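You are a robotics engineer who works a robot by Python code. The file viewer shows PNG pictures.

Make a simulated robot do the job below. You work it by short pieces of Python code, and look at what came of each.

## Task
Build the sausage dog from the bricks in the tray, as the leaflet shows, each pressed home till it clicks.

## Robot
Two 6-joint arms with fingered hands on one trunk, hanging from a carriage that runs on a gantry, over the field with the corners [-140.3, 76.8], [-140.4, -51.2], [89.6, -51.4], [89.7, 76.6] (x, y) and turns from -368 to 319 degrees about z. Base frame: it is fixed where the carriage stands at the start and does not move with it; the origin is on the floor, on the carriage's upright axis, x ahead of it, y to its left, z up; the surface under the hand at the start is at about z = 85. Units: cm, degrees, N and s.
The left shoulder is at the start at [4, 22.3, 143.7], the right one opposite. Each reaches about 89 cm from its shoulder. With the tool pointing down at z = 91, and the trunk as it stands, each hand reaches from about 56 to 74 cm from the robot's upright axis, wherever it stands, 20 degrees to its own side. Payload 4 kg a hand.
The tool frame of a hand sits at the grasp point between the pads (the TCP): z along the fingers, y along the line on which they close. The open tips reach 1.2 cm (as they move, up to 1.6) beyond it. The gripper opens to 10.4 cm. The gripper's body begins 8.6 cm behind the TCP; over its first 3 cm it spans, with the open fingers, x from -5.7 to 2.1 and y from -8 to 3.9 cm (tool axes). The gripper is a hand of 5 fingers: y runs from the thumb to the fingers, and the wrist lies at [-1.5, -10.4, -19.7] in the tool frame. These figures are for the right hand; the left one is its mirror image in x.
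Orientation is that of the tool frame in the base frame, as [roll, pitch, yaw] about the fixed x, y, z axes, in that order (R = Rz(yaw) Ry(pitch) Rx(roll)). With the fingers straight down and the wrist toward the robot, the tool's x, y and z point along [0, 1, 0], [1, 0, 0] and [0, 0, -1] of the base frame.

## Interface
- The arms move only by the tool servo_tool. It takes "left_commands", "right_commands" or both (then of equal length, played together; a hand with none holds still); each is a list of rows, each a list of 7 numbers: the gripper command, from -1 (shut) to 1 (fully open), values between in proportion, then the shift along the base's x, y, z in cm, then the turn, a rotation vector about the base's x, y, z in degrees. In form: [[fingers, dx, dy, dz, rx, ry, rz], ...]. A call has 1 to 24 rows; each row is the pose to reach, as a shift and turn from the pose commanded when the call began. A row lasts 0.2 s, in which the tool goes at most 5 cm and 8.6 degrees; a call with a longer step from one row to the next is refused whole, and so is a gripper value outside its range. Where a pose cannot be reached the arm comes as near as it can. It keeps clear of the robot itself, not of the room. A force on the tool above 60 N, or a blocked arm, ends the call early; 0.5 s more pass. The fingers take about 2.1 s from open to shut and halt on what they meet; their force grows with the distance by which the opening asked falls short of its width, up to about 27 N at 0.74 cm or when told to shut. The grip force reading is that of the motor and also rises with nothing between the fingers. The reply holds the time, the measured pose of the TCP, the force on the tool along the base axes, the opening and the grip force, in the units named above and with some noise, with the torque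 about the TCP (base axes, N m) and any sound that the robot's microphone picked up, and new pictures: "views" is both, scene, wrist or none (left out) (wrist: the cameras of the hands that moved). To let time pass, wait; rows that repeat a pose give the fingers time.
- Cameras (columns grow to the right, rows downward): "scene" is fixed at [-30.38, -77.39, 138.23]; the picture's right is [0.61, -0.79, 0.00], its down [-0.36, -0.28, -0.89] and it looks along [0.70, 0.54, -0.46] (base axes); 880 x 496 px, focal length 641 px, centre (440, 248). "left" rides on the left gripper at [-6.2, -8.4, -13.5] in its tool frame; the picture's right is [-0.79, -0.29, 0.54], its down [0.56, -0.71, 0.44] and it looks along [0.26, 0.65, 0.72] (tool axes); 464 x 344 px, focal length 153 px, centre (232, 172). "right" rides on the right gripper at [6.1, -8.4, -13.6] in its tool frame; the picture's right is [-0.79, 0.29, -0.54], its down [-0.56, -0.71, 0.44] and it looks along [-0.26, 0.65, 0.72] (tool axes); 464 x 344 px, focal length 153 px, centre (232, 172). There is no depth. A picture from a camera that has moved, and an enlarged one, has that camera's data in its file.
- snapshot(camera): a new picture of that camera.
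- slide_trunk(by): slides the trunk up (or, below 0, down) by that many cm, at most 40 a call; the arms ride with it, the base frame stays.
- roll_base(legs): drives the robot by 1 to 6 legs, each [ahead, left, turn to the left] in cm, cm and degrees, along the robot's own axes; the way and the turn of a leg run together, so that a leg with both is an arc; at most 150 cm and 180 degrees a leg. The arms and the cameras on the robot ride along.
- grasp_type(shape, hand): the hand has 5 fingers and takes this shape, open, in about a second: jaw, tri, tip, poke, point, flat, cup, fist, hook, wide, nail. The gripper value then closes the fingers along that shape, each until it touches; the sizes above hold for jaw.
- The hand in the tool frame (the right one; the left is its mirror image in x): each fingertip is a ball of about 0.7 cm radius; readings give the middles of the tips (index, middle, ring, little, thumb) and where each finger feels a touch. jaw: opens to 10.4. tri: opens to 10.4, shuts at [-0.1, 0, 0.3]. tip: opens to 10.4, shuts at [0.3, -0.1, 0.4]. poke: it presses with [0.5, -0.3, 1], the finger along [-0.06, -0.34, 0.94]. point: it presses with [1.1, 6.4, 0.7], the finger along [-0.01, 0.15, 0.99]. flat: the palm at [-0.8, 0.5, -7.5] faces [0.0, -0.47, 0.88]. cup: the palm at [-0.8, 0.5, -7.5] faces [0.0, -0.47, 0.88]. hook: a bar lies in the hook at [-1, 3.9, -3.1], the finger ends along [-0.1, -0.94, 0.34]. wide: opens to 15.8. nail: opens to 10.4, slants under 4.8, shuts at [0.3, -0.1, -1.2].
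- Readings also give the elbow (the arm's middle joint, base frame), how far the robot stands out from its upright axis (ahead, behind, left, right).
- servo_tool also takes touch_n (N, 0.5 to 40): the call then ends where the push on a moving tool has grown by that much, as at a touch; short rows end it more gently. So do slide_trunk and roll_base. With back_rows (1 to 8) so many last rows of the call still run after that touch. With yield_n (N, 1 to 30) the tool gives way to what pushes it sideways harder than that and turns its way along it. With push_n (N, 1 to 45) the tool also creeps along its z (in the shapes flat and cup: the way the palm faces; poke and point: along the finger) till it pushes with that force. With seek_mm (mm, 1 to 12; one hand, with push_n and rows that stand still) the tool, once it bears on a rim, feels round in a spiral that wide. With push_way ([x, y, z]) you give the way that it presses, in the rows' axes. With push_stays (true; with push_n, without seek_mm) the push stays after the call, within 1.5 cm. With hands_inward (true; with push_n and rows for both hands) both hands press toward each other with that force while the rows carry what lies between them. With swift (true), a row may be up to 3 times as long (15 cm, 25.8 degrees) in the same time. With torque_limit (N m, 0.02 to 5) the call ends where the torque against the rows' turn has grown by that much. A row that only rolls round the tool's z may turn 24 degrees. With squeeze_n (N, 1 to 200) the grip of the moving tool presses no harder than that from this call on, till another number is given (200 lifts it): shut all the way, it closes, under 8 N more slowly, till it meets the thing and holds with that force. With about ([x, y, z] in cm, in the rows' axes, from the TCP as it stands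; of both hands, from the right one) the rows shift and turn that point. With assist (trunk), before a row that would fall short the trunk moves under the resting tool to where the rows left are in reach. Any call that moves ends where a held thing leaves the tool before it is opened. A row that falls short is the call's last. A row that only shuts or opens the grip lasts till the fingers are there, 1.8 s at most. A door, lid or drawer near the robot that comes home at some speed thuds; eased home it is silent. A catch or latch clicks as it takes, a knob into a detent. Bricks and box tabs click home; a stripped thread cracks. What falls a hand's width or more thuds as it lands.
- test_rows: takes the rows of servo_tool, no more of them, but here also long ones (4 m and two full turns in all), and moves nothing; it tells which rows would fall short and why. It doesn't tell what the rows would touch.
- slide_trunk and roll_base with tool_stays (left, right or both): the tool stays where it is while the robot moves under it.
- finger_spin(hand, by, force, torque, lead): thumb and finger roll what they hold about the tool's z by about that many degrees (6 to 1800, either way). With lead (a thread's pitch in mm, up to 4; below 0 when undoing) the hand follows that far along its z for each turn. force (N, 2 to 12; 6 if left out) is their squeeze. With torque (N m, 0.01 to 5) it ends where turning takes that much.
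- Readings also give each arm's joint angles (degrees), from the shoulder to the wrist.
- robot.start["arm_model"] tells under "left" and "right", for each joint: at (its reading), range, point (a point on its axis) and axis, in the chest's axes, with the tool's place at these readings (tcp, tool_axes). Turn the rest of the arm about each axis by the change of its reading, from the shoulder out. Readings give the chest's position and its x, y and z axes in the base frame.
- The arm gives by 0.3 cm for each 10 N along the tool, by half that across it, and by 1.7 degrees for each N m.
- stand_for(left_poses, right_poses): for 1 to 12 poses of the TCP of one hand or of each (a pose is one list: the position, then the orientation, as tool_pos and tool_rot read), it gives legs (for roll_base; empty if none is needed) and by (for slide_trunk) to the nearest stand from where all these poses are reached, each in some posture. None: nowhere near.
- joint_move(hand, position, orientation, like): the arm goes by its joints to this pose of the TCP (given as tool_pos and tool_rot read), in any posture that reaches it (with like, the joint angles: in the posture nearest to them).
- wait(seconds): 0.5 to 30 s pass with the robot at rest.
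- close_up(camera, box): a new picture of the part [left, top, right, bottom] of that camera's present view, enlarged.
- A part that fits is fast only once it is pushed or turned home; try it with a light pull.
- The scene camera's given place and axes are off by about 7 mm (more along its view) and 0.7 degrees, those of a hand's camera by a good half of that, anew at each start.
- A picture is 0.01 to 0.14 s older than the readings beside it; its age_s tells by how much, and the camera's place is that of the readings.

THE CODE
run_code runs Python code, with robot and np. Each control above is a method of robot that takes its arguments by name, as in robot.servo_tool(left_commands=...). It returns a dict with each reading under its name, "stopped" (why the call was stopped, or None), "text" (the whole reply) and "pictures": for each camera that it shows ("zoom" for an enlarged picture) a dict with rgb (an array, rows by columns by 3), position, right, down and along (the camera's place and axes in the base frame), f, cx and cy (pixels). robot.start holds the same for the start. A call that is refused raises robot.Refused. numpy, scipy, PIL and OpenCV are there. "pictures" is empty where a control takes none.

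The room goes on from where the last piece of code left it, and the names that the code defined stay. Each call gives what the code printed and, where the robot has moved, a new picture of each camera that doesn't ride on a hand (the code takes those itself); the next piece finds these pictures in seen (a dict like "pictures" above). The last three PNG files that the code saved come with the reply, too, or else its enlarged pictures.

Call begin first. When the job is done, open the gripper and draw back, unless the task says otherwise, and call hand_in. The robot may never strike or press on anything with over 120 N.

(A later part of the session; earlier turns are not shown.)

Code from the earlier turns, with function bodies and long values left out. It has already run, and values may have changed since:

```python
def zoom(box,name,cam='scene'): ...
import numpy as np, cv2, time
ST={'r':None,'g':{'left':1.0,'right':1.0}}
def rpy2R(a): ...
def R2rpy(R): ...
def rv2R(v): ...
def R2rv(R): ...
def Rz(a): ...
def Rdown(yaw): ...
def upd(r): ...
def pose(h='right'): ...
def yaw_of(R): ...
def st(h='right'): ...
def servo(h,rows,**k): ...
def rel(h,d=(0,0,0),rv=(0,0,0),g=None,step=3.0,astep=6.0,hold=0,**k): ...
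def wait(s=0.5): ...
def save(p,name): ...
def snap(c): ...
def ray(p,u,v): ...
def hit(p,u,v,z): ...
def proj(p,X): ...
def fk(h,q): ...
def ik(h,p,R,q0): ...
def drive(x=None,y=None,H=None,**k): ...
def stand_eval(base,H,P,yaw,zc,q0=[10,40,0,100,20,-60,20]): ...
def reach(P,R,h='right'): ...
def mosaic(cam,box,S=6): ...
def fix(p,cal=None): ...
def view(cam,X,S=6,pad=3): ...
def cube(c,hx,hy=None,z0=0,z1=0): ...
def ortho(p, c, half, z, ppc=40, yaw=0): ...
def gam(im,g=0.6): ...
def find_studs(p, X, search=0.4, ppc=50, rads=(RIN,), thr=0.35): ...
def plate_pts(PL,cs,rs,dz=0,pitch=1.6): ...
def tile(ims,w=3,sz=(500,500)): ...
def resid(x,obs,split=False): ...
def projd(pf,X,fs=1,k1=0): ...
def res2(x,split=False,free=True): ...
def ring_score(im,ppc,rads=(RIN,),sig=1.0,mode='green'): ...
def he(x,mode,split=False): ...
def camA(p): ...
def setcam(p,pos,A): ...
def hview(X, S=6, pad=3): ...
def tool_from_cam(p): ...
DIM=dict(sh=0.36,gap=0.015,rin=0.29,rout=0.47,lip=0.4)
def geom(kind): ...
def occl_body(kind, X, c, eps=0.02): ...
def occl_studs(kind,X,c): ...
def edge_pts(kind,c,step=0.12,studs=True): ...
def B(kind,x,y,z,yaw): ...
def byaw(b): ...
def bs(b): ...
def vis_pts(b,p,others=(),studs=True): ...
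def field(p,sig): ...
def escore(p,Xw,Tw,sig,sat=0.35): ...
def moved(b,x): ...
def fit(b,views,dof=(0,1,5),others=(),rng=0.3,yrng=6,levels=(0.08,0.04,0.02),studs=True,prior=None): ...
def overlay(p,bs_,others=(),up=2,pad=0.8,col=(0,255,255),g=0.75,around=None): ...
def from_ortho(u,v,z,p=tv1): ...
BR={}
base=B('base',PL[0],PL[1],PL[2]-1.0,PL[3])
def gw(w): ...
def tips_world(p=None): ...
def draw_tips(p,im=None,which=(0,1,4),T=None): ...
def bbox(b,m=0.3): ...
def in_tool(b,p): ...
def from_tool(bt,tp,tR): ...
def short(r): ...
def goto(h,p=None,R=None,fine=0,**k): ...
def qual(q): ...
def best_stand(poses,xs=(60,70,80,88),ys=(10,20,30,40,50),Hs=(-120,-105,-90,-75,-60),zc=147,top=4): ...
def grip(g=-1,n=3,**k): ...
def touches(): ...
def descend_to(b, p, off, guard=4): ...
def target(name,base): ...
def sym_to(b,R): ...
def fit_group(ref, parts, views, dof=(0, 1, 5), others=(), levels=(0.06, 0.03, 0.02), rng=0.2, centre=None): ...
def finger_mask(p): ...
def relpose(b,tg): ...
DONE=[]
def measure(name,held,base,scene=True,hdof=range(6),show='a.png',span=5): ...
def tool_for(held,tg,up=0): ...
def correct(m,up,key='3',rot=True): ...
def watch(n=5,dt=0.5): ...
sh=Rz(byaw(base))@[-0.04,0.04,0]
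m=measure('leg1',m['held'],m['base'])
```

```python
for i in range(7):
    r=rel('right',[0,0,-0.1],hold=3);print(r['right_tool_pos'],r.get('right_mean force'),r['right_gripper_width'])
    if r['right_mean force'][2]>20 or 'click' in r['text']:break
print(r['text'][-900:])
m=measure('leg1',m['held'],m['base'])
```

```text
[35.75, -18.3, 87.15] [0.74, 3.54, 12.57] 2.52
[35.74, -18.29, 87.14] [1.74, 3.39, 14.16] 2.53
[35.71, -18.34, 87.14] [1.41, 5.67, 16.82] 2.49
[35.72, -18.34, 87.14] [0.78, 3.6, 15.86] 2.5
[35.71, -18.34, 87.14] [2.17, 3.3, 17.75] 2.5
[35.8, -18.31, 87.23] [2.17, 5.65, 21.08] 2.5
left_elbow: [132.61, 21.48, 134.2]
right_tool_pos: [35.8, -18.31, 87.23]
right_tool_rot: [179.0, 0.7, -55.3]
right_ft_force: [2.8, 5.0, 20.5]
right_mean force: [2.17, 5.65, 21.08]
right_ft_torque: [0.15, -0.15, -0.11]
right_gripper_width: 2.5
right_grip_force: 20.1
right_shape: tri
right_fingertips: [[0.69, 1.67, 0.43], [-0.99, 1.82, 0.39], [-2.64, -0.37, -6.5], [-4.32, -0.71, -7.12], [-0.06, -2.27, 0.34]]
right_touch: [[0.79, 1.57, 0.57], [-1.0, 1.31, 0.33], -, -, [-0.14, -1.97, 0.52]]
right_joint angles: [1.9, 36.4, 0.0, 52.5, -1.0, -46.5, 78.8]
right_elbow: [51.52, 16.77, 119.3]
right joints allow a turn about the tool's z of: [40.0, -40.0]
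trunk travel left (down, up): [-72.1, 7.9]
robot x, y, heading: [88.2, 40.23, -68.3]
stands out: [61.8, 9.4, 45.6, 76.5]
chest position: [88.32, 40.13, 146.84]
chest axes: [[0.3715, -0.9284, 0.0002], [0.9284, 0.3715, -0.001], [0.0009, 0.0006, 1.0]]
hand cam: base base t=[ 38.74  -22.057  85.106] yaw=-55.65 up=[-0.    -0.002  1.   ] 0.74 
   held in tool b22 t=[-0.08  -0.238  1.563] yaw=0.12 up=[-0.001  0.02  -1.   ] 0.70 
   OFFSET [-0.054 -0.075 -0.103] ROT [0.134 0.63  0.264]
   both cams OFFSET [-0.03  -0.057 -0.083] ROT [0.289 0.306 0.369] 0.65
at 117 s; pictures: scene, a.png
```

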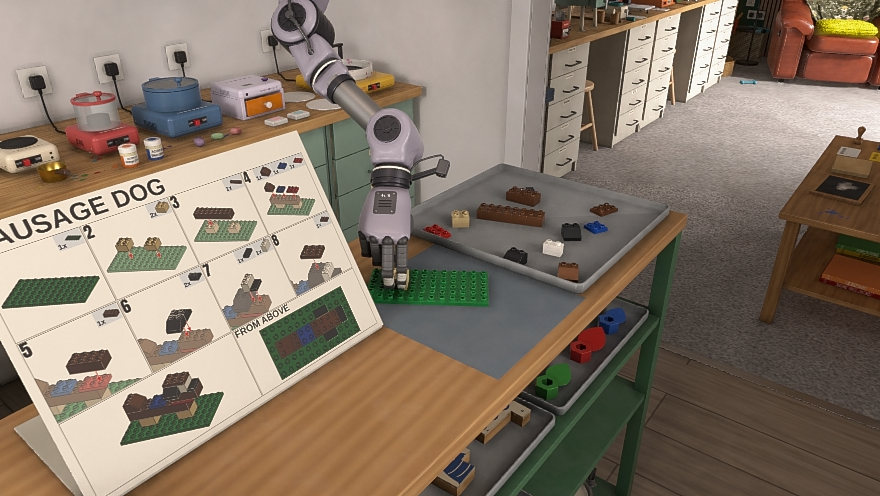

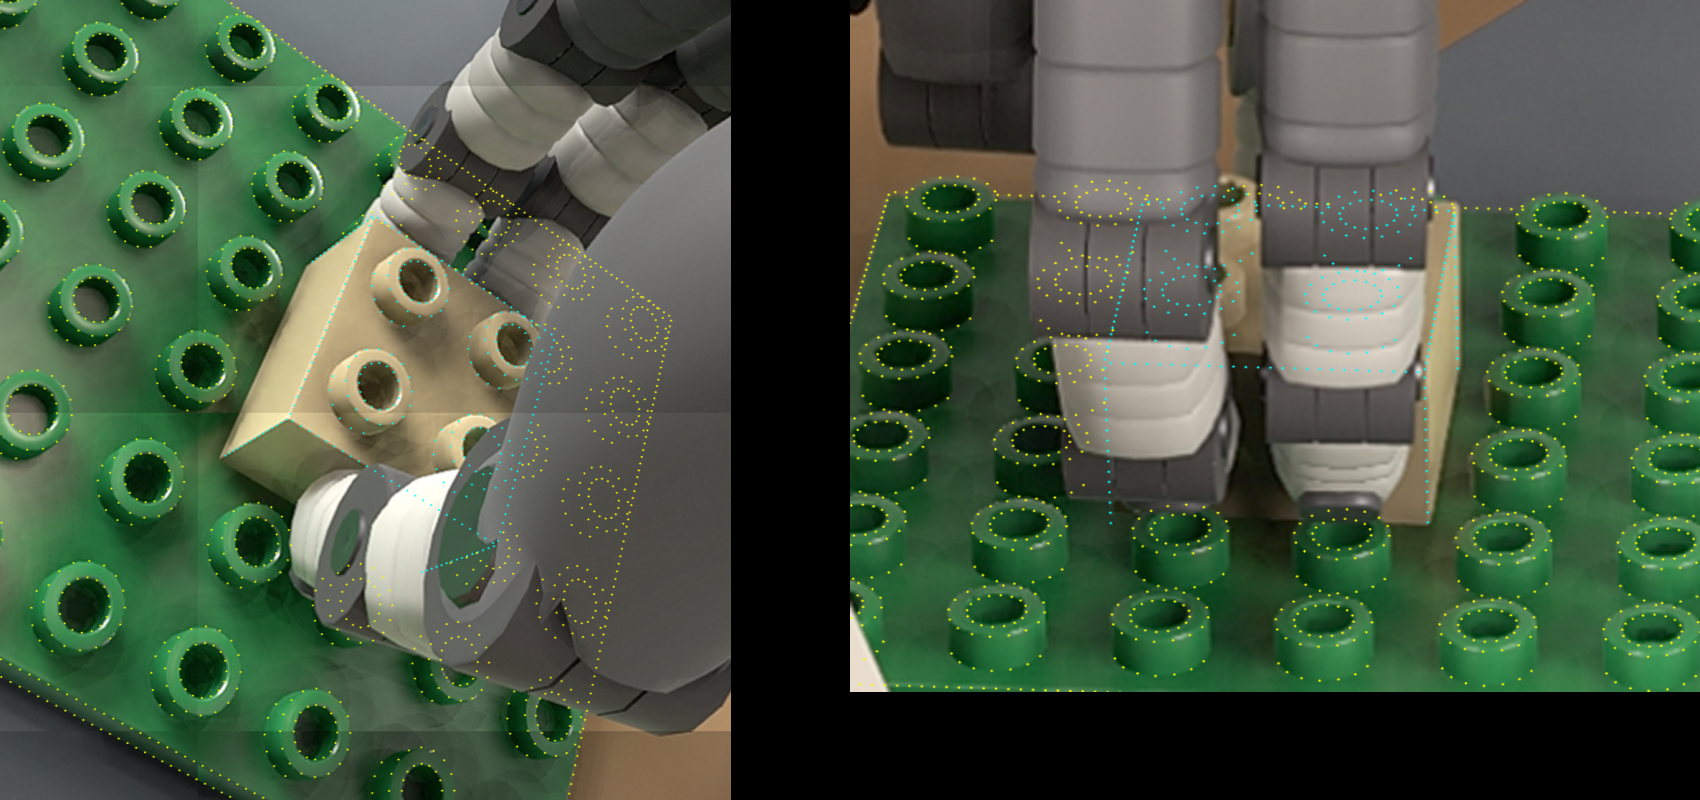

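```python
src=r'''
LOG=[]
_upd0=upd
def upd(r):
    LOG.append(r['text']);return _upd0(r)
def unload(n=4):
    for i in range(n):
        F=np.array(ST['r'].get('right_mean force',ST['r']['right_ft_force']))
        if np.linalg.norm(F)<2.0:break
        rel('right',F*[0.015,0.015,0.03],hold=3)
def check(names,base,show='a.png',dof=(0,1,2,3,4,5)):
    tgs=[target(n,base) for n in DONE+[x for x in names if x not in DONE]]
    reg=np.vstack([bbox(base,0.5)]+[bbox(t,1) for t in tgs])
    p=hview(reg,S=6);p['mask']=finger_mask(p);ps=view('scene',reg);ps['mask']=finger_mask(ps)
    keep=[n for n in DONE if n not in names];oth=[target(n,base) for n in names]
    b2=fit_group(base,[base],[p],dof=(0,1,5),others=tgs,rng=0.3,levels=(0.06,0.03))
    b2=fit_group(b2,[b2]+[target(n,b2) for n in keep],[p],dof=range(6),others=[target(n,b2) for n in names],rng=0,levels=(0.03,0.018))
    b3=fit_group(b2,[b2]+[target(n,b2) for n in keep],[ps],dof=(0,1,5),others=[target(n,b2) for n in names],rng=0.2,levels=(0.06,0.03,0.02))
    dR=b2['R']@b3['R'].T;ps=setcam(ps,b2['t']+dR@(ps['position']-b3['t']),dR@camA(ps))
    print('base',bs(b2),'%.2f'%b2['score']);allb=[b2]+[target(n,b2) for n in DONE+[x for x in names if x not in DONE]];fs=[]
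    for n in names:
        tg=target(n,b2);oth=[b for b in allb if np.linalg.norm(b['t']-tg['t'])>1e-6]
        h=fit(tg,[p,ps],dof=dof,others=oth,rng=0,levels=(0.08,0.04,0.02));d,rv=relpose(h,tg);print(n,'OFFSET',d,'ROT',rv,'%.2f'%h['score']);fs.append(h)
    if show:
        ar=np.vstack([bbox(target(n,b2),1.2) for n in names]);oth=[b2]+[target(n,b2) for n in keep]
        save(tile([overlay(p,fs,oth,up=2,around=ar),overlay(ps,fs,oth,up=3,around=ar)],2,(850,700)),show)
    return dict(base=b2,p=p,ps=ps,fits=fs)
'''
open('lib2.py','a').write(src);exec(src)
unload();st()
r=grip(gw(4.4));st()
r=rel('right',[0,0,4],step=1);r=rel('right',Rz(-55.8)@[-3,0,2]);r=wait()
c=check(['leg1'],m['base'])
```

```text
right p [ 36.   -18.05  87.22] yaw -145.2 z [-0.021  0.002 -1.   ] F [-0.16, 0.1, 0.53] w 2.39 gf 19.7 q [1.1, 36.6, 0.0, 53.6, -0.9, -47.1, 79.1] base [88.2, 40.23, -68.3] chest 146.84
right p [ 36.   -18.05  87.2 ] yaw -145.2 z [-0.022  0.002 -1.   ] F [0.05, -0.02, 0.16] w 4.44 gf 0.1 q [1.1, 36.6, 0.0, 53.6, -1.0, -47.1, 79.1] base [88.2, 40.23, -68.3] chest 146.84
base base t=[ 38.8   -21.927  85.136] yaw=-55.52 up=[-0.001 -0.     1.   ] 0.73
leg1 OFFSET [-0.003 -0.009  0.032] ROT [-0.51   0.948  0.269] 0.74
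at 124 s; pictures: scene, a.png
```

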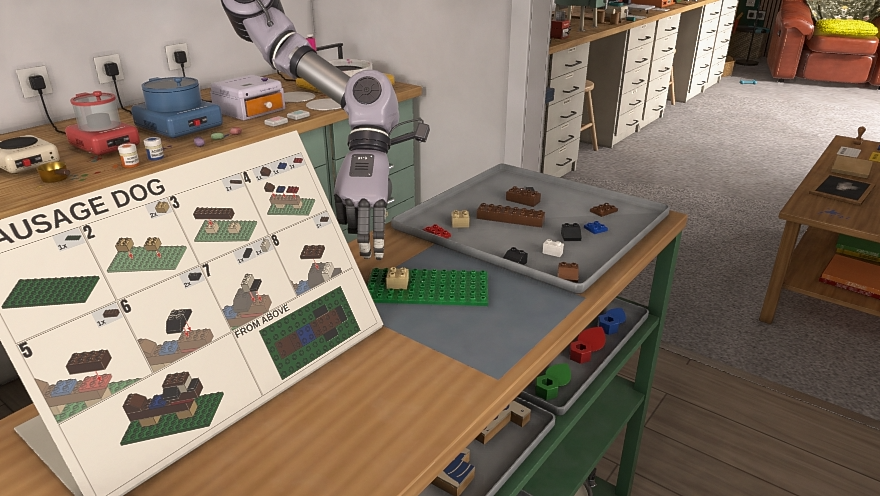

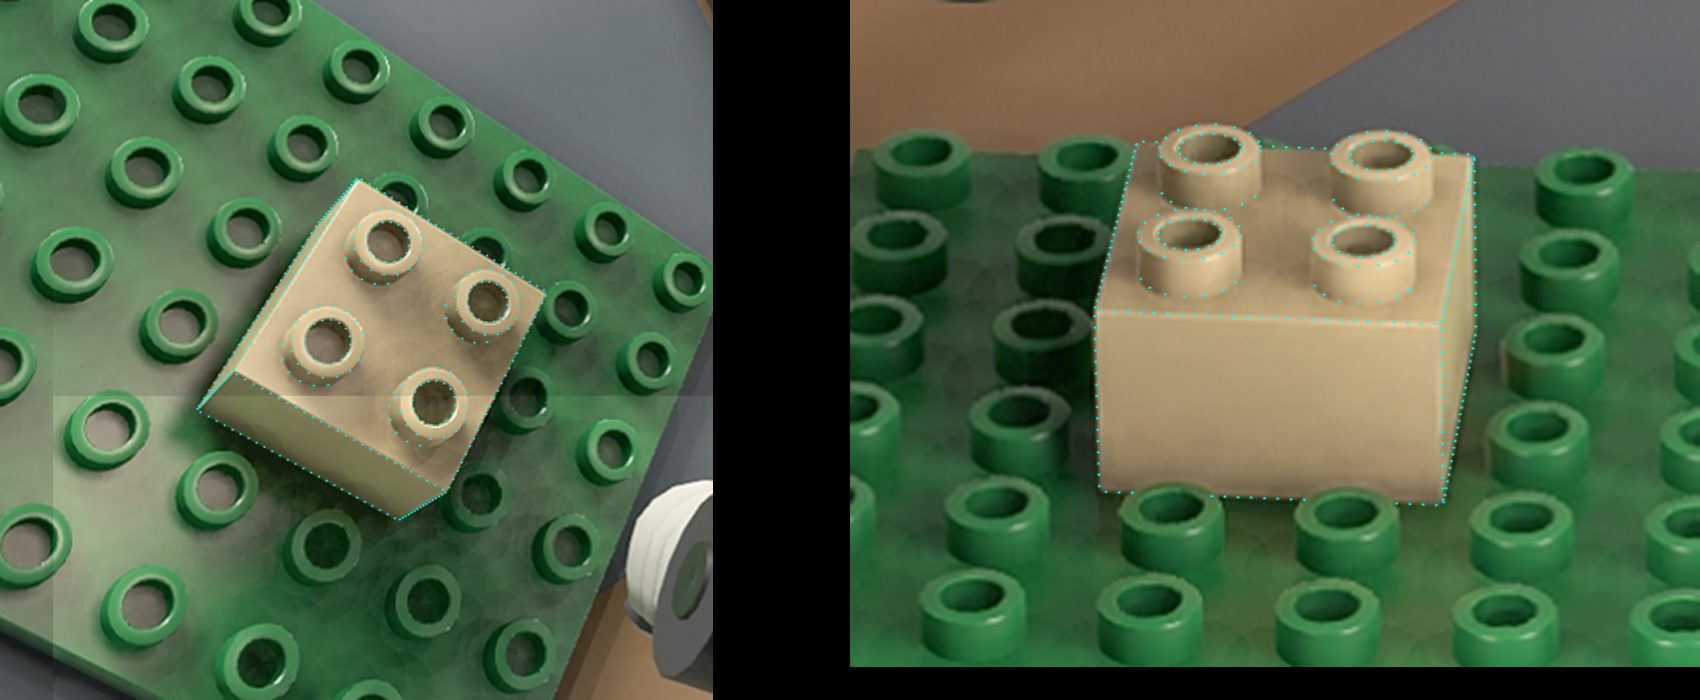

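```python
base=c['base'];base['R']=Rz(byaw(base))
r=upd(robot.grasp_type(shape='poke',hand='right'));print(r['right_fingertips'],r['right_gripper_width'])
tg=target('leg1',base);top=tg['t']+[0,0,1.92];R=Rdown(byaw(base)-90)
PK=np.array([0.5,-0.3,1.0])
r=goto('right',top-R@PK+[0,0,1.2],R,fine=1);r=wait();st();print(r['right_fingertips'],tips_world()[0]-top)
ps=view('scene',bbox(tg,4));p=hview(bbox(tg,3))
save(tile([draw_tips(p,which=(0,)),draw_tips(ps,which=(0,))],2,(800,700)),'a.png')
```

```text
[[0.72, 0.51, 0.44], [-1.05, -0.41, -4.25], [-2.62, -0.68, -5.23], [-4.15, -0.96, -5.48], [0.83, 0.0, -3.75]] 0.0
right p [ 35.52 -17.8   90.  ] yaw -145.7 z [ 0.001  0.001 -1.   ] F [-0.48, 0.05, -0.2] w 0.0 gf 0.0 q [-3.7, 40.5, 0.0, 62.5, 4.9, -52.2, 79.9] base [88.2, 40.23, -68.3] chest 146.84
[[0.5, -0.17, 0.26], [-1.07, -0.39, -4.71], [-2.62, -0.7, -5.5], [-4.18, -1.03, -6.16], [0.62, -0.29, -4.06]] [-0.14  -0.147  2.045]
at 128 s; pictures: scene, a.png
```

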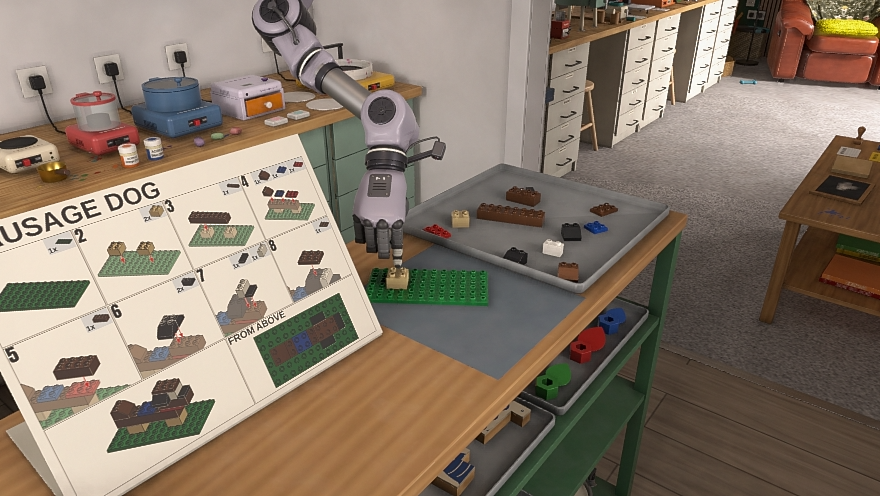

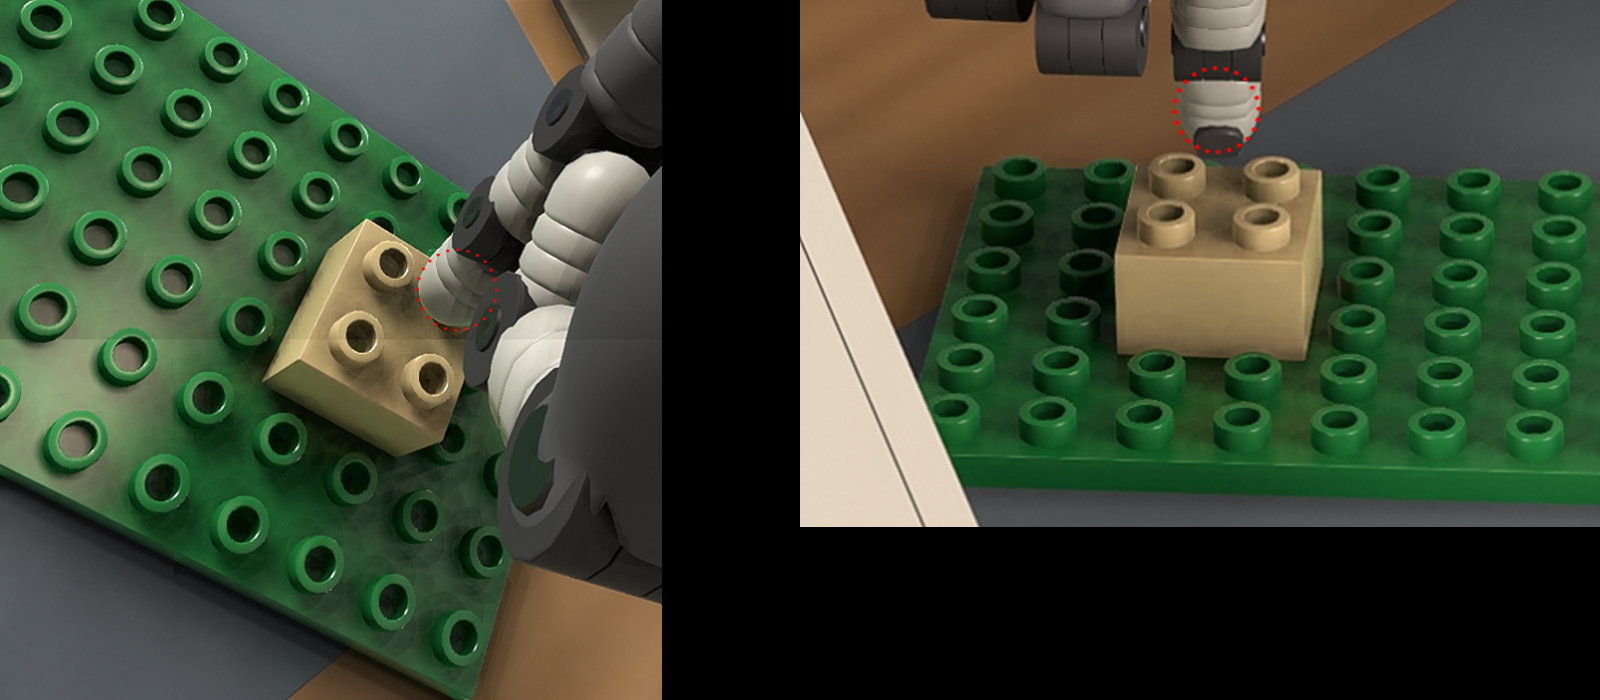

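```python
s0=fix(dict(robot.start['pictures']['scene'],cam='scene'));s1=fix(dict(snap('scene'),cam='scene'))
g0=cv2.cvtColor(s0['rgb'],cv2.COLOR_RGB2GRAY);g1=cv2.cvtColor(s1['rgb'],cv2.COLOR_RGB2GRAY)
for n,(u,v,z) in dict(FROM=(250,330,None),step5=(30,350,None),title=(150,190,None),BR=(365,322,85.5),step4=(270,175,None)).items():
    t=g0[v-14:v+14,u-14:u+14];res=cv2.matchTemplate(g1[v-44:v+44,max(u-44,0):u+44],t,cv2.TM_CCOEFF_NORMED);j=np.unravel_index(res.argmax(),res.shape);du=j[1]+max(u-44,0)-(u-14);dv=j[0]-30
    d=ray(s0,u,v);n_=np.array([0,-26.7,14.5]);tt=(np.array([26,-23.3,85])-s0['position'])@n_/(d@n_);X=s0['position']+tt*d
    print(n,du,dv,res.max().round(2),X,hit(s1,u+du,v+dv,X[2])-X)
for t in LOG[-7:]:print([l for l in t.split('\n') if l.startswith(('t:','right_tool_pos','right_ft_force','right_touch')) or ':' not in l])
p=snap('right');save(tile([s0['rgb'][100:496,:480],s1['rgb'][100:496,:480],p['rgb']],3,(640,528)),'a.png')
```

```text
FROM -6 7 0.81 [  7.628 -18.922  93.061] [-1.365 -0.62   0.   ]
step5 -14 5 0.93 [-13.917 -14.669 100.893] [-1.176  0.23   0.   ]
title -6 4 0.86 [  3.936  -9.471 110.464] [-1.05  -0.545  0.   ]
BR -1 8 0.91 [ 23.958 -22.325  86.795] [-1.518 -1.251  0.   ]
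step4 -1 4 0.93 [ 19.55  -10.92  107.797] [-1.002 -1.03   0.   ]
['t: 123.1', 'right_tool_pos: [35.76, -18.09, 91.19]', 'right_ft_force: [-0.1, -1.0, 1.1]']
['t: 124.0', 'right_tool_pos: [34.15, -15.58, 93.1]', 'right_ft_force: [-0.2, -0.5, 0.2]']
['t: 124.5', 'right_tool_pos: [34.1, -15.57, 93.09]', 'right_ft_force: [0.2, -0.2, -0.7]']
['t: 126.1', 'right_tool_pos: [34.12, -15.55, 93.08]', 'right_ft_force: [0.1, -0.8, -0.6]']
['t: 127.0', 'right_tool_pos: [35.52, -17.67, 89.82]', 'right_ft_force: [-0.6, 0.1, 0.1]']
['t: 127.4', 'right_tool_pos: [35.52, -17.82, 90.02]', 'right_ft_force: [-0.9, 0.4, 0.1]']
['t: 127.9', 'right_tool_pos: [35.52, -17.8, 90.0]', 'right_ft_force: [0.1, 0.9, 1.0]']
at 128 s; pictures: a.png
```

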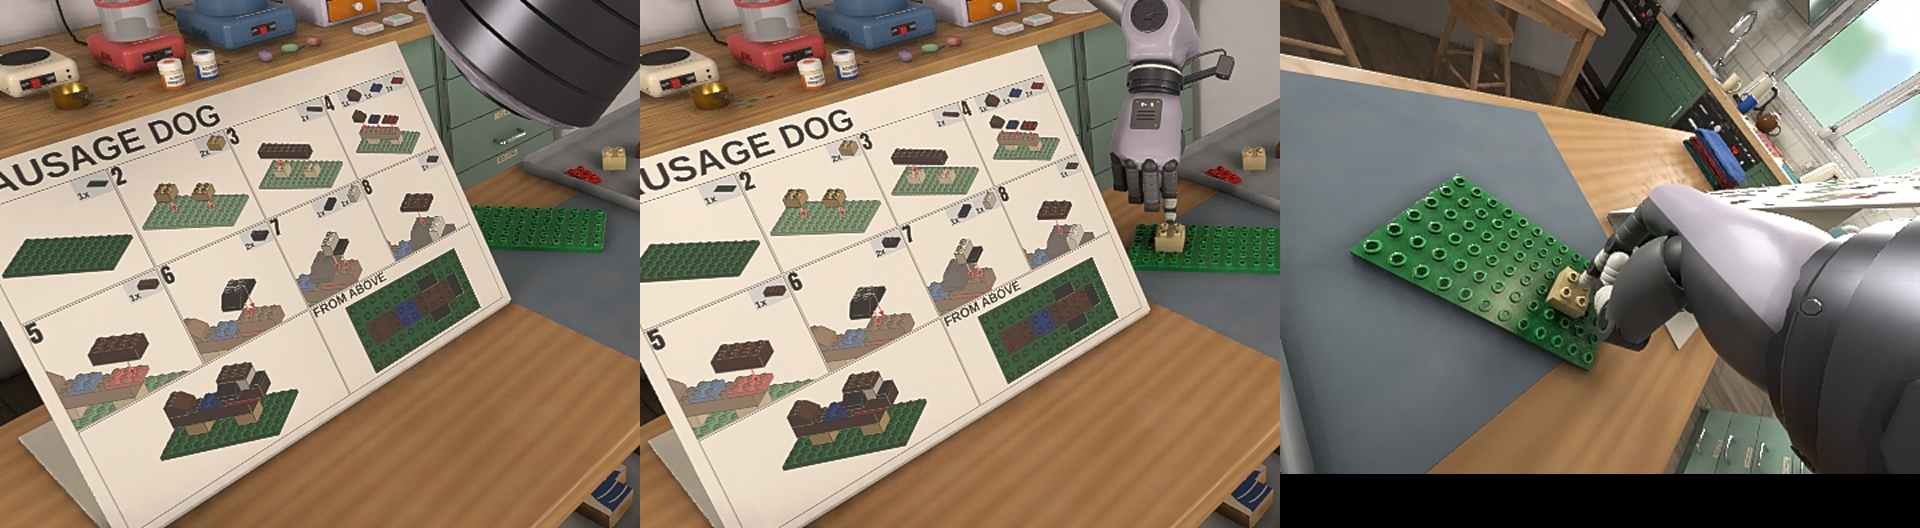

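```python
src=r'''
def clicked(r): return 'click' in r['text'].lower()
def press(fmax=30,step=0.12,n=16,lat=0.012,verbose=True,stop=True):
    got=False;F=np.zeros(3)
    for i in range(n):
        r=rel('right',[F[0]*lat,F[1]*lat,-step],hold=3);F=np.array(r.get('right_mean force',r['right_ft_force']))
        if verbose:print('  ',r['right_tool_pos'],F,r['right_gripper_width'],r['right_fingertips'][0])
        got|=clicked(r)
        if F[2]>fmax or (got and stop) or r['stopped']:break
    return got
'''
open('lib2.py','a').write(src);exec(src)
print(ST['g']);ST['g']['right']=-1.0
r=rel('right',[0.12,0.13,-0.5]);r=rel('right',[0,0,-1.2],step=0.15,touch_n=2);st()
print(press(32,step=0.15));print(touches())
```

```text
{'left': 1.0, 'right': -0.15384615384615385}
STOPPED: stopped in row 8 (right hand): the force on the tool changed by as much as was asked; the commanded pose now lies on the row's line, as far along as the tool got
right p [ 35.79 -17.62  88.62] yaw -145.7 z [ 0.001  0.001 -1.   ] F [0.8, 0.4, 1.4] w 0.0 gf 0.1 q [-2.0, 38.8, 0.0, 59.0, 3.1, -50.0, 79.5] base [88.2, 40.23, -68.3] chest 146.84
   [35.78, -17.64, 88.65] [0.41 1.13 3.15] 0.0 [0.5, -0.17, 0.26]
   [35.8, -17.77, 88.55] [0.07 2.13 5.94] 0.0 [0.48, -0.16, 0.19]
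   [35.64, -17.96, 88.54] [1.12 3.4  9.93] 0.0 [0.48, -0.16, 0.19]
   [35.85, -17.9, 88.61] [ 1.83  3.63 13.11] 0.0 [0.46, -0.14, 0.35]
  >> heard: click
   [35.75, -17.97, 88.55] [ 2.65  4.78 15.5 ] 0.0 [0.46, -0.21, 0.21]
True
['right_touch: [[0.7, 0.02, 0.92], -, -, -, -]']
at 136 s; pictures: scene
```

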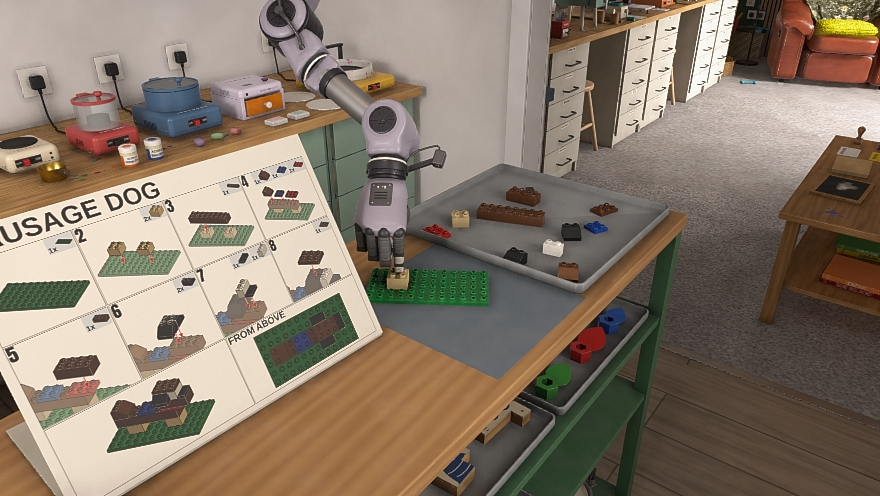

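```python
src=r'''
def shape(s,w=None):
    assert pose()[0][0]>44 and pose()[0][2]>95,'change shape in free air only'
    upd(robot.grasp_type(shape=s,hand='right'));ST['g']['right']=-1.0 if s=='poke' else 1.0
    if w is not None:grip(gw(w))
def hover(b,gy,off,hz=4.5,others=(),show='a.png'):
    R=Rdown(gy);P=b['t']-R@np.array([off[0],off[1],0])
    goto('right',P+[0,0,max(10,hz)],R);goto('right',P+[0,0,hz],R,fine=1);wait()
    p=hview(bbox(b,1.5));p['mask']=finger_mask(p);b2=fit(b,[p],dof=(0,1,5),others=others);b2=fit(b2,[p],dof=(0,1,2,5),rng=0,levels=(0.03,0.02),others=others)
    print(bs(b2),'%.2f'%b2['score'],'| in tool',bs(in_tool(b2,p)))
    if show:save(overlay(dict(p,rgb=draw_tips(p)),b2,pad=5),show)
    return b2,p
def look_held(b,show='a.png',scene=True):
    p=hview(bbox(b,1.5));p['mask']=finger_mask(p);b3=fit(b,[p],dof=range(6),rng=0.2,yrng=3);ht=in_tool(b3,p)
    print('held',bs(ht),'%.2f'%b3['score'],'world',bs(b3));print(ST['r']['right_gripper_width'],ST['r']['right_fingertips'],touches())
    ims=[overlay(p,b3,pad=2)]
    if scene:ps=view('scene',bbox(b3,3));ims.append(overlay(ps,b3,pad=3,up=3))
    if show:save(tile(ims,len(ims),(700,600)),show)
    return ht
def carry(name,held,base,up=1.3,clear=6,level=True):
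    tg=target(name,base);P,R=tool_for(held,tg,up)
    if not level:R=Rdown(yaw_of(R))
    z=max(pose()[0][2],P[2]+clear);p0=pose()[0];print('to',P,yaw_of(R),reach(P,R))
    goto('right',[p0[0],p0[1],z],step=2);goto('right',[P[0],P[1],z],R);goto('right',P,R,fine=1,step=1.5);wait()
'''
open('lib2.py','a').write(src);exec(src)
DONE.append('leg1')
r=rel('right',[0,0,2],step=0.7);r=goto('right',[45,-20,99]);r=goto('right',[56,-16,99]);shape('tri',4.3)
b=BR['tan1'];gy=byaw(b)-180
b2,p=hover(b,gy,[-0.08,0])
```

```text
b22 t=[ 60.352 -12.577  85.508] yaw=39.28 up=[0. 0. 1.] 0.66 | in tool b22 t=[-0.037  0.163  4.49 ] yaw=-90.10 up=[-0.     0.001 -1.   ]
at 146 s; pictures: scene, a.png
```

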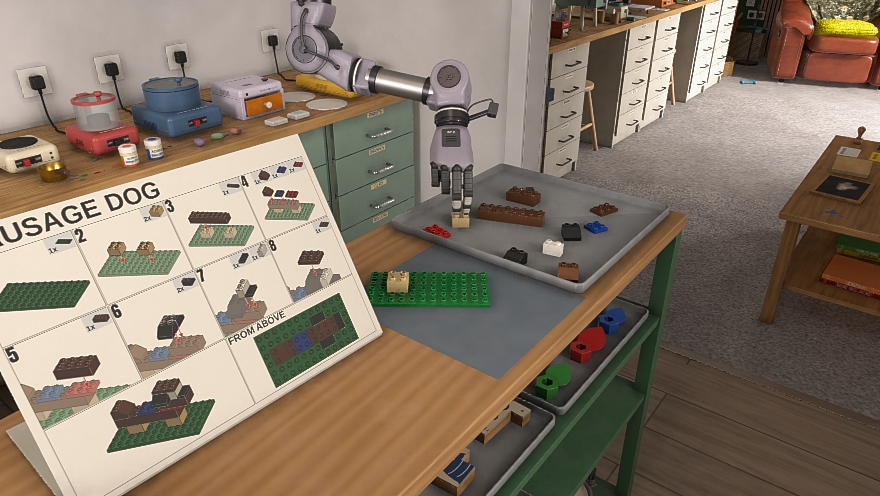

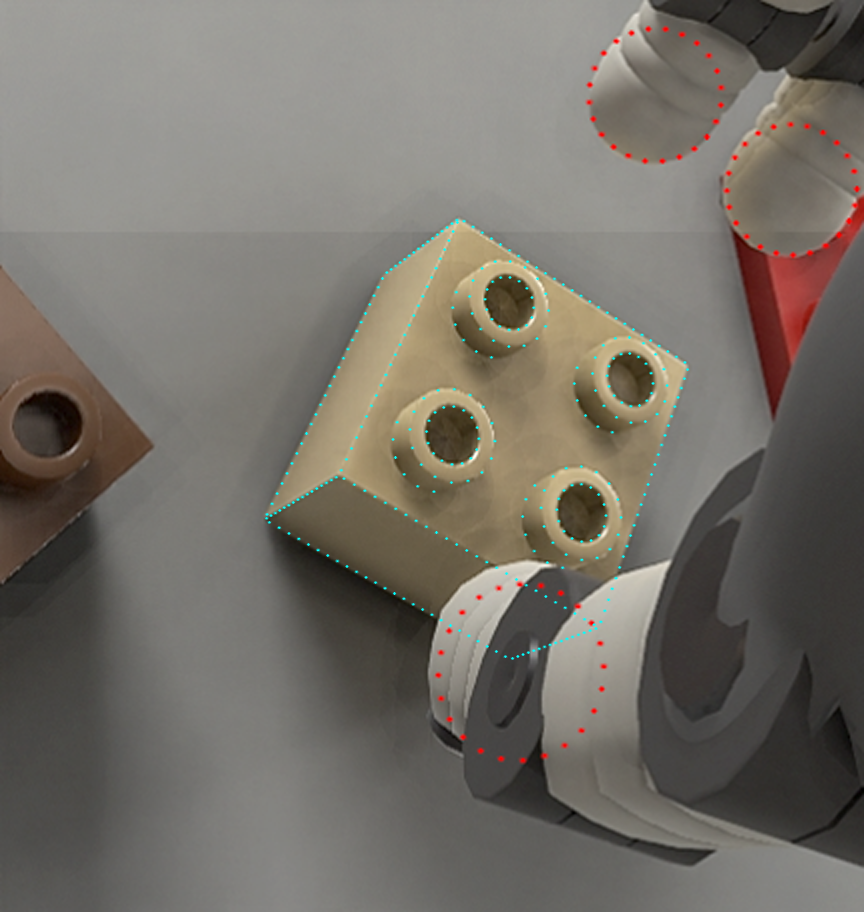

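```python
r=descend_to(b2,p,[-0.08,-0.05,1.87]);r=grip(-1,squeeze_n=20);st()
held=look_held(b2,'b.png')
carry('leg2',held,base)
m=measure('leg2',held,base)
```

```text
right p [ 60.46 -12.65  87.41] yaw -140.9 z [ 0.001 -0.001 -1.   ] F [0.14, 0.04, 0.05] w 2.56 gf 20.0 q [-5.2, 12.2, 0.0, 82.2, -25.4, -68.3, 82.6] base [88.2, 40.23, -68.3] chest 146.84
held b22 t=[-0.048 -0.026  1.837] yaw=-88.86 up=[-0.012  0.022 -1.   ] 0.65 world b22 t=[ 60.472 -12.545  85.597] yaw=37.96 up=[-0.024 -0.005  1.   ]
2.56 [[0.76, 1.99, 0.45], [-1.01, 2.02, 0.39], [-2.68, -0.74, -6.31], [-4.16, -1.05, -6.8], [0.02, -2.1, 0.22]] ['right_touch: [[0.82, 1.46, 0.35], [-0.99, 1.48, 0.38], -, -, [0.04, -1.59, 0.33]]']
to [ 40.663 -24.613  88.912] -144.37209726943215 (array([ 16.,  31.,   0.,  43.,  -8., -48.,  74.]), 0.0, 41, array([ 57.,  11., 119.]), array([ 49., -17., 108.]))
hand cam: base base t=[ 38.281 -22.548  85.003] yaw=-53.31 up=[-0.001 -0.001  1.   ] 0.72 
   held in tool b22 t=[-0.041 -0.014  1.846] yaw=1.06 up=[-0.01   0.018 -1.   ] 0.69 
   OFFSET [-0.16   0.641  1.365] ROT [-0.365  0.173 -2.127]
   both cams OFFSET [-0.085  0.735  1.515] ROT [-0.444 -0.203 -2.574] 0.70
at 156 s; pictures: scene, b.png, a.png
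```

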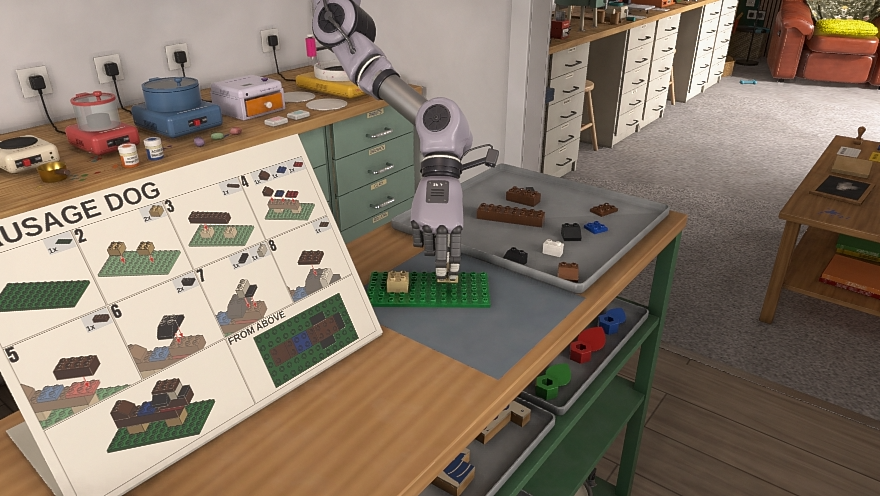

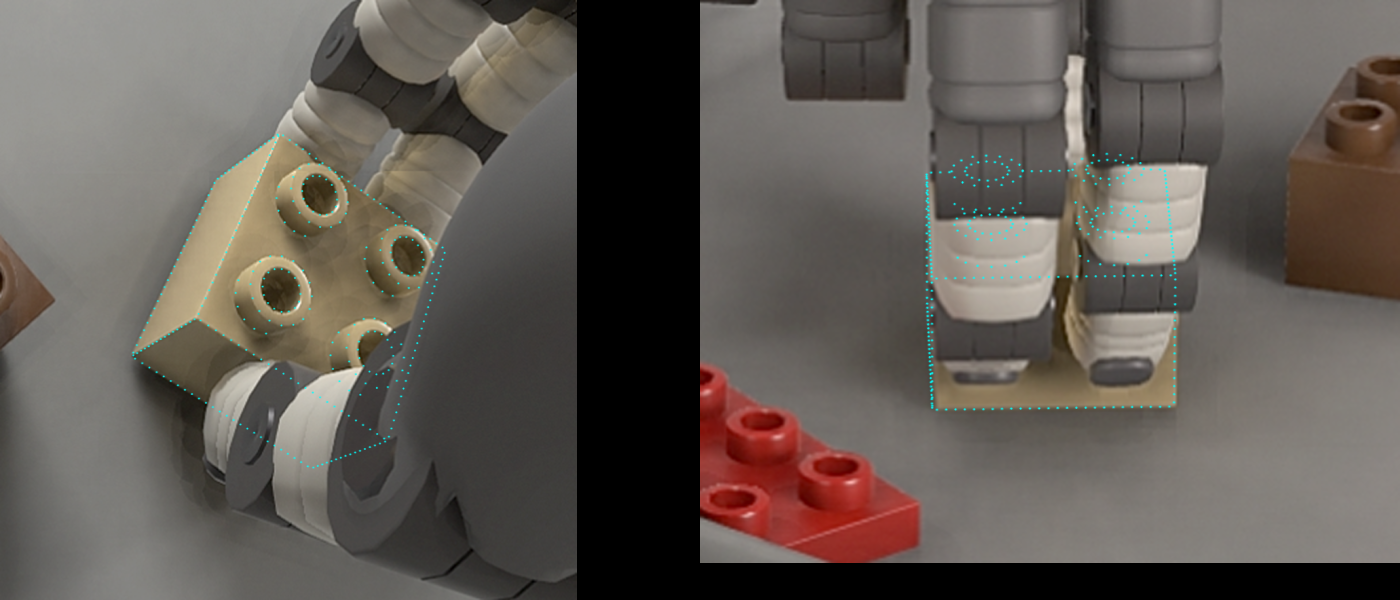

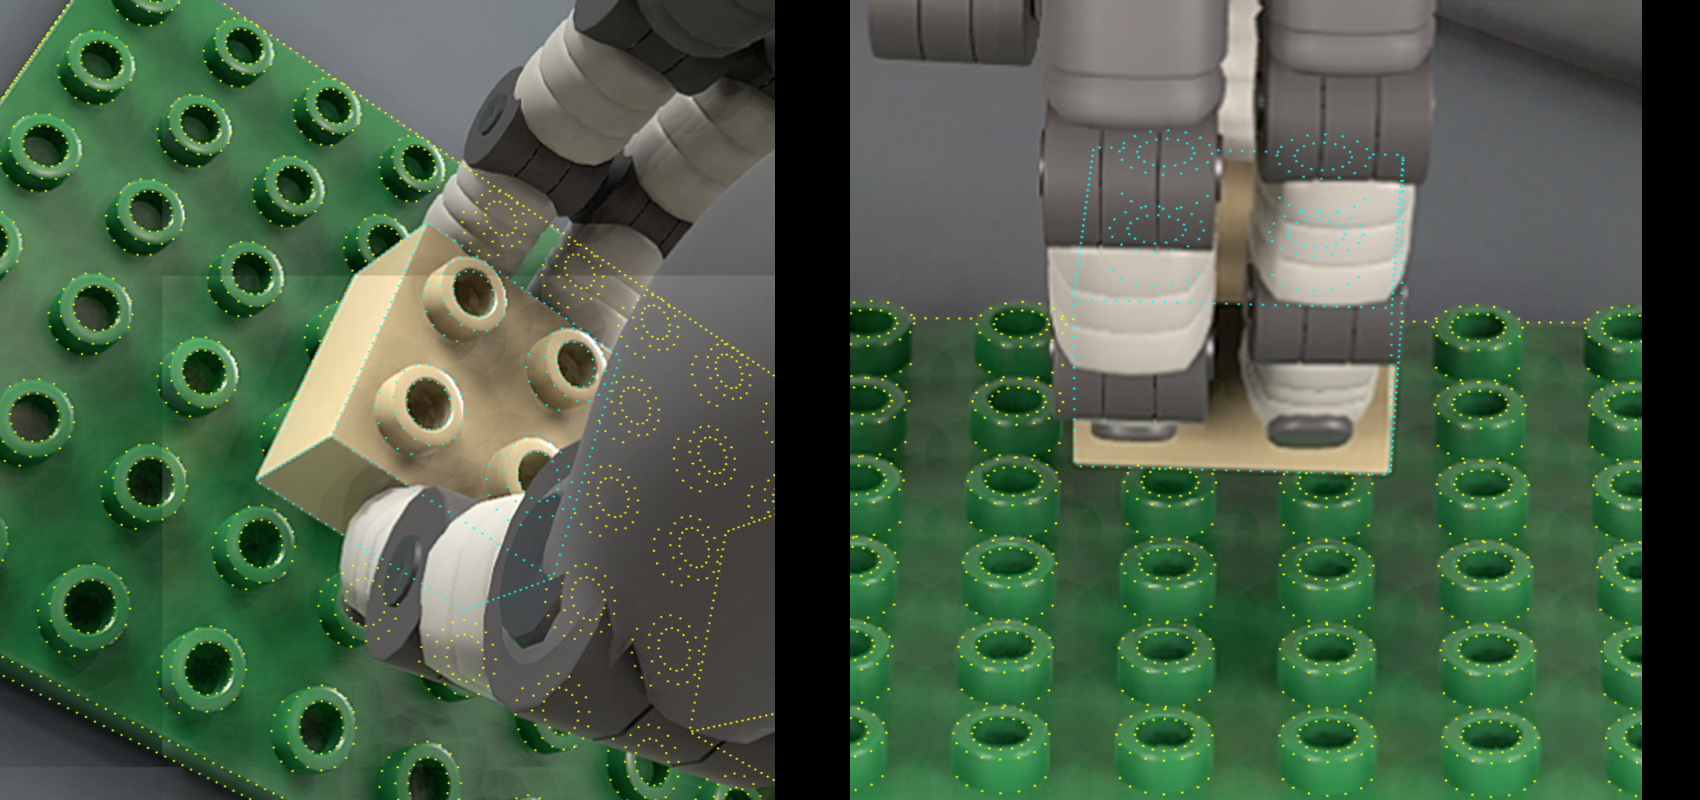

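```python
src=r'''
def flat(b,z=85.07): return dict(kind=b['kind'],t=np.r_[b['t'][:2],z],R=Rz(byaw(b)))
def locate_base(base,rng=1.0):
    base=flat(base);ps=view('scene',np.vstack([bbox(base,2),bbox(base,2)+[0,0,9]]),S=4);ps['mask']=finger_mask(ps)
    b=fit_group(base,[base]+[target(n,base) for n in DONE],[ps],rng=rng,levels=(0.1,0.05,0.03));print('scene base',bs(b),'%.2f'%b['score']);return b
def align(name,m,up=0.6,n=3,tol=0.06,atol=0.9,**k):
    for i in range(n):
        correct(m,up);wait();m=measure(name,m['held'],m['base'],**k)
        if np.abs(m['d3'][:2]).max()<tol and np.abs(m['rv3']).max()<atol:break
    return m
def press(fmax=30,step=0.12,n=16,lat=0.03,ff=0.35,verbose=True,stop=True):
    got=False;F=np.array(ST['r'].get('right_mean force',[0,0,0]),float)
    u=np.array(ST['r']['chest position'][:2])+Rz(ST['r']['robot x, y, heading'][2])[:2,:2]@[4,-22.3]-pose()[0][:2];u/=np.linalg.norm(u)
    for i in range(n):
        dl=F[:2]*lat*(np.linalg.norm(F[:2])>0.6)+(u*ff*step if F[2]>1.2 else 0)
        r=rel('right',[dl[0],dl[1],-step],hold=3);F=np.array(r.get('right_mean force',r['right_ft_force']))
        if verbose:print('  ',r['right_tool_pos'],F,r['right_gripper_width'])
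        got|=clicked(r)
        if F[2]>fmax or (got and stop) or r['stopped']:break
    return got
'''
open('lib2.py','a').write(src);exec(src)
locate_base(m['base'])
m=align('leg2',m)
```

```text
scene base base t=[ 38.185 -22.544  85.07 ] yaw=-53.36 up=[0. 0. 1.] 0.67
hand cam: base base t=[ 38.229 -22.435  85.065] yaw=-53.36 up=[ 0.001 -0.     1.   ] 0.72 
   held in tool b22 t=[-0.045 -0.028  1.869] yaw=1.45 up=[-0.01   0.013 -1.   ] 0.69 
   OFFSET [-0.083 -0.121  0.554] ROT [-0.094  0.607 -0.026]
   both cams OFFSET [-0.049 -0.097  0.591] ROT [-0.162  0.094 -0.041] 0.62
hand cam: base base t=[ 38.167 -22.562  85.194] yaw=-53.36 up=[ 0.003 -0.     1.   ] 0.72 
   held in tool b22 t=[-0.042 -0.033  1.864] yaw=1.42 up=[-0.01   0.015 -1.   ] 0.70 
   OFFSET [-0.083 -0.002  0.543] ROT [0.016 0.573 0.001]
   both cams OFFSET [-0.088 -0.02   0.528] ROT [-0.242  0.338  0.163] 0.62
hand cam: base base t=[ 38.323 -22.502  85.151] yaw=-53.29 up=[-0.    -0.001  1.   ] 0.72 
   held in tool b22 t=[-0.046 -0.029  1.869] yaw=1.44 up=[-0.009  0.014 -1.   ] 0.69 
   OFFSET [0.049 0.03  0.645] ROT [ 0.416  0.144 -0.01 ]
   both cams OFFSET [0.068 0.05  0.67 ] ROT [ 0.518 -0.077 -0.043] 0.66
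at 160 s; pictures: scene, a.png
```

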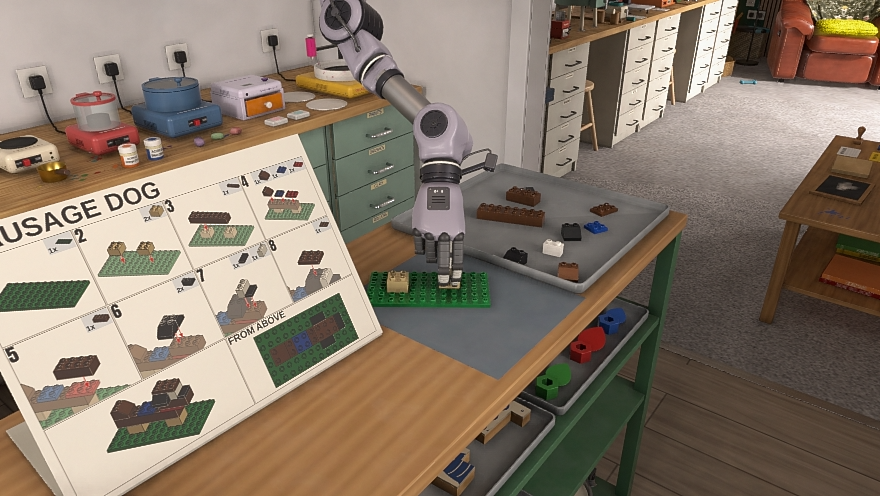

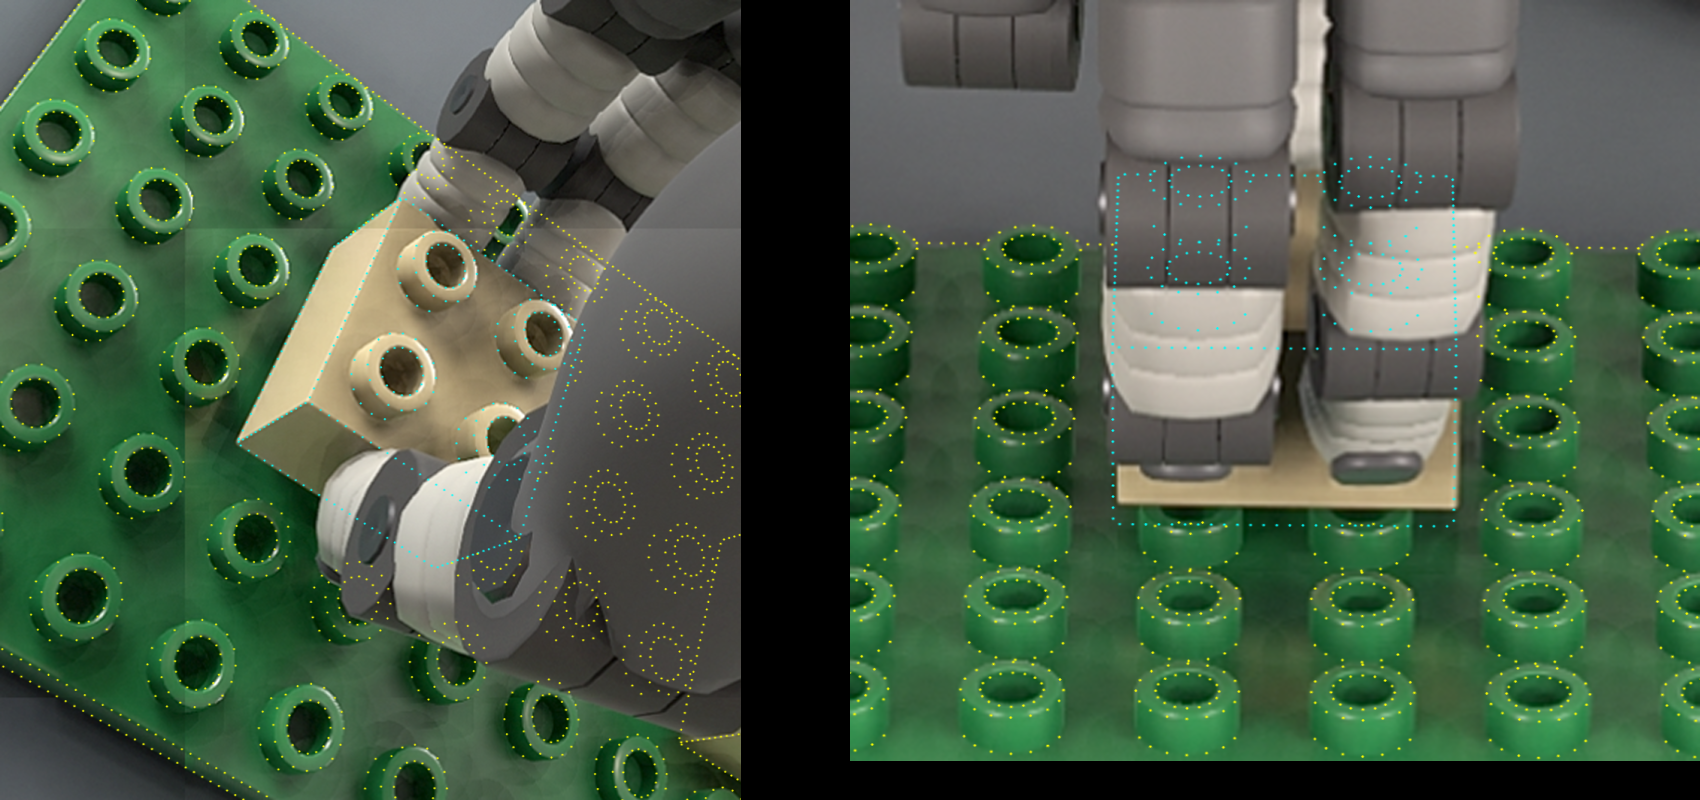

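```python
cb=c['fits'][0]
for key,vals in dict(gap=[0.0,0.01,0.02,0.03,0.04],rin=[0.28,0.29,0.3,0.31],rout=[0.45,0.46,0.47,0.48,0.49]).items():
    old=DIM[key]
    for val in vals:
        DIM[key]=val;f1=fit(cb,[c['p'],c['ps']],dof=range(6),rng=0,levels=(0.02,));f2=fit(m['h'],[m['p']],dof=range(6),rng=0,levels=(0.02,));print(key,val,'%.3f %.3f'%(f1['score'],f2['score']),relpose(f2,m['tg'])[0])
    DIM[key]=old
```

```text
gap 0.0 0.718 0.701 [ 0.005 -0.024  0.563]
gap 0.01 0.730 0.700 [0.052 0.034 0.648]
gap 0.02 0.735 0.704 [0.061 0.044 0.664]
gap 0.03 0.733 0.707 [0.093 0.09  0.74 ]
gap 0.04 0.721 0.709 [0.116 0.114 0.78 ]
rin 0.28 0.733 0.700 [0.05  0.029 0.648]
rin 0.29 0.734 0.702 [0.048 0.029 0.642]
rin 0.3 0.733 0.702 [0.046 0.028 0.638]
rin 0.31 0.729 0.697 [0.05  0.035 0.65 ]
rout 0.45 0.726 0.691 [0.039 0.015 0.603]
rout 0.46 0.732 0.697 [0.049 0.033 0.647]
rout 0.47 0.734 0.702 [0.048 0.029 0.642]
rout 0.48 0.731 0.701 [0.052 0.034 0.652]
rout 0.49 0.722 0.691 [0.05  0.033 0.652]
at 160 s; pictures: none, as the robot has not moved
```

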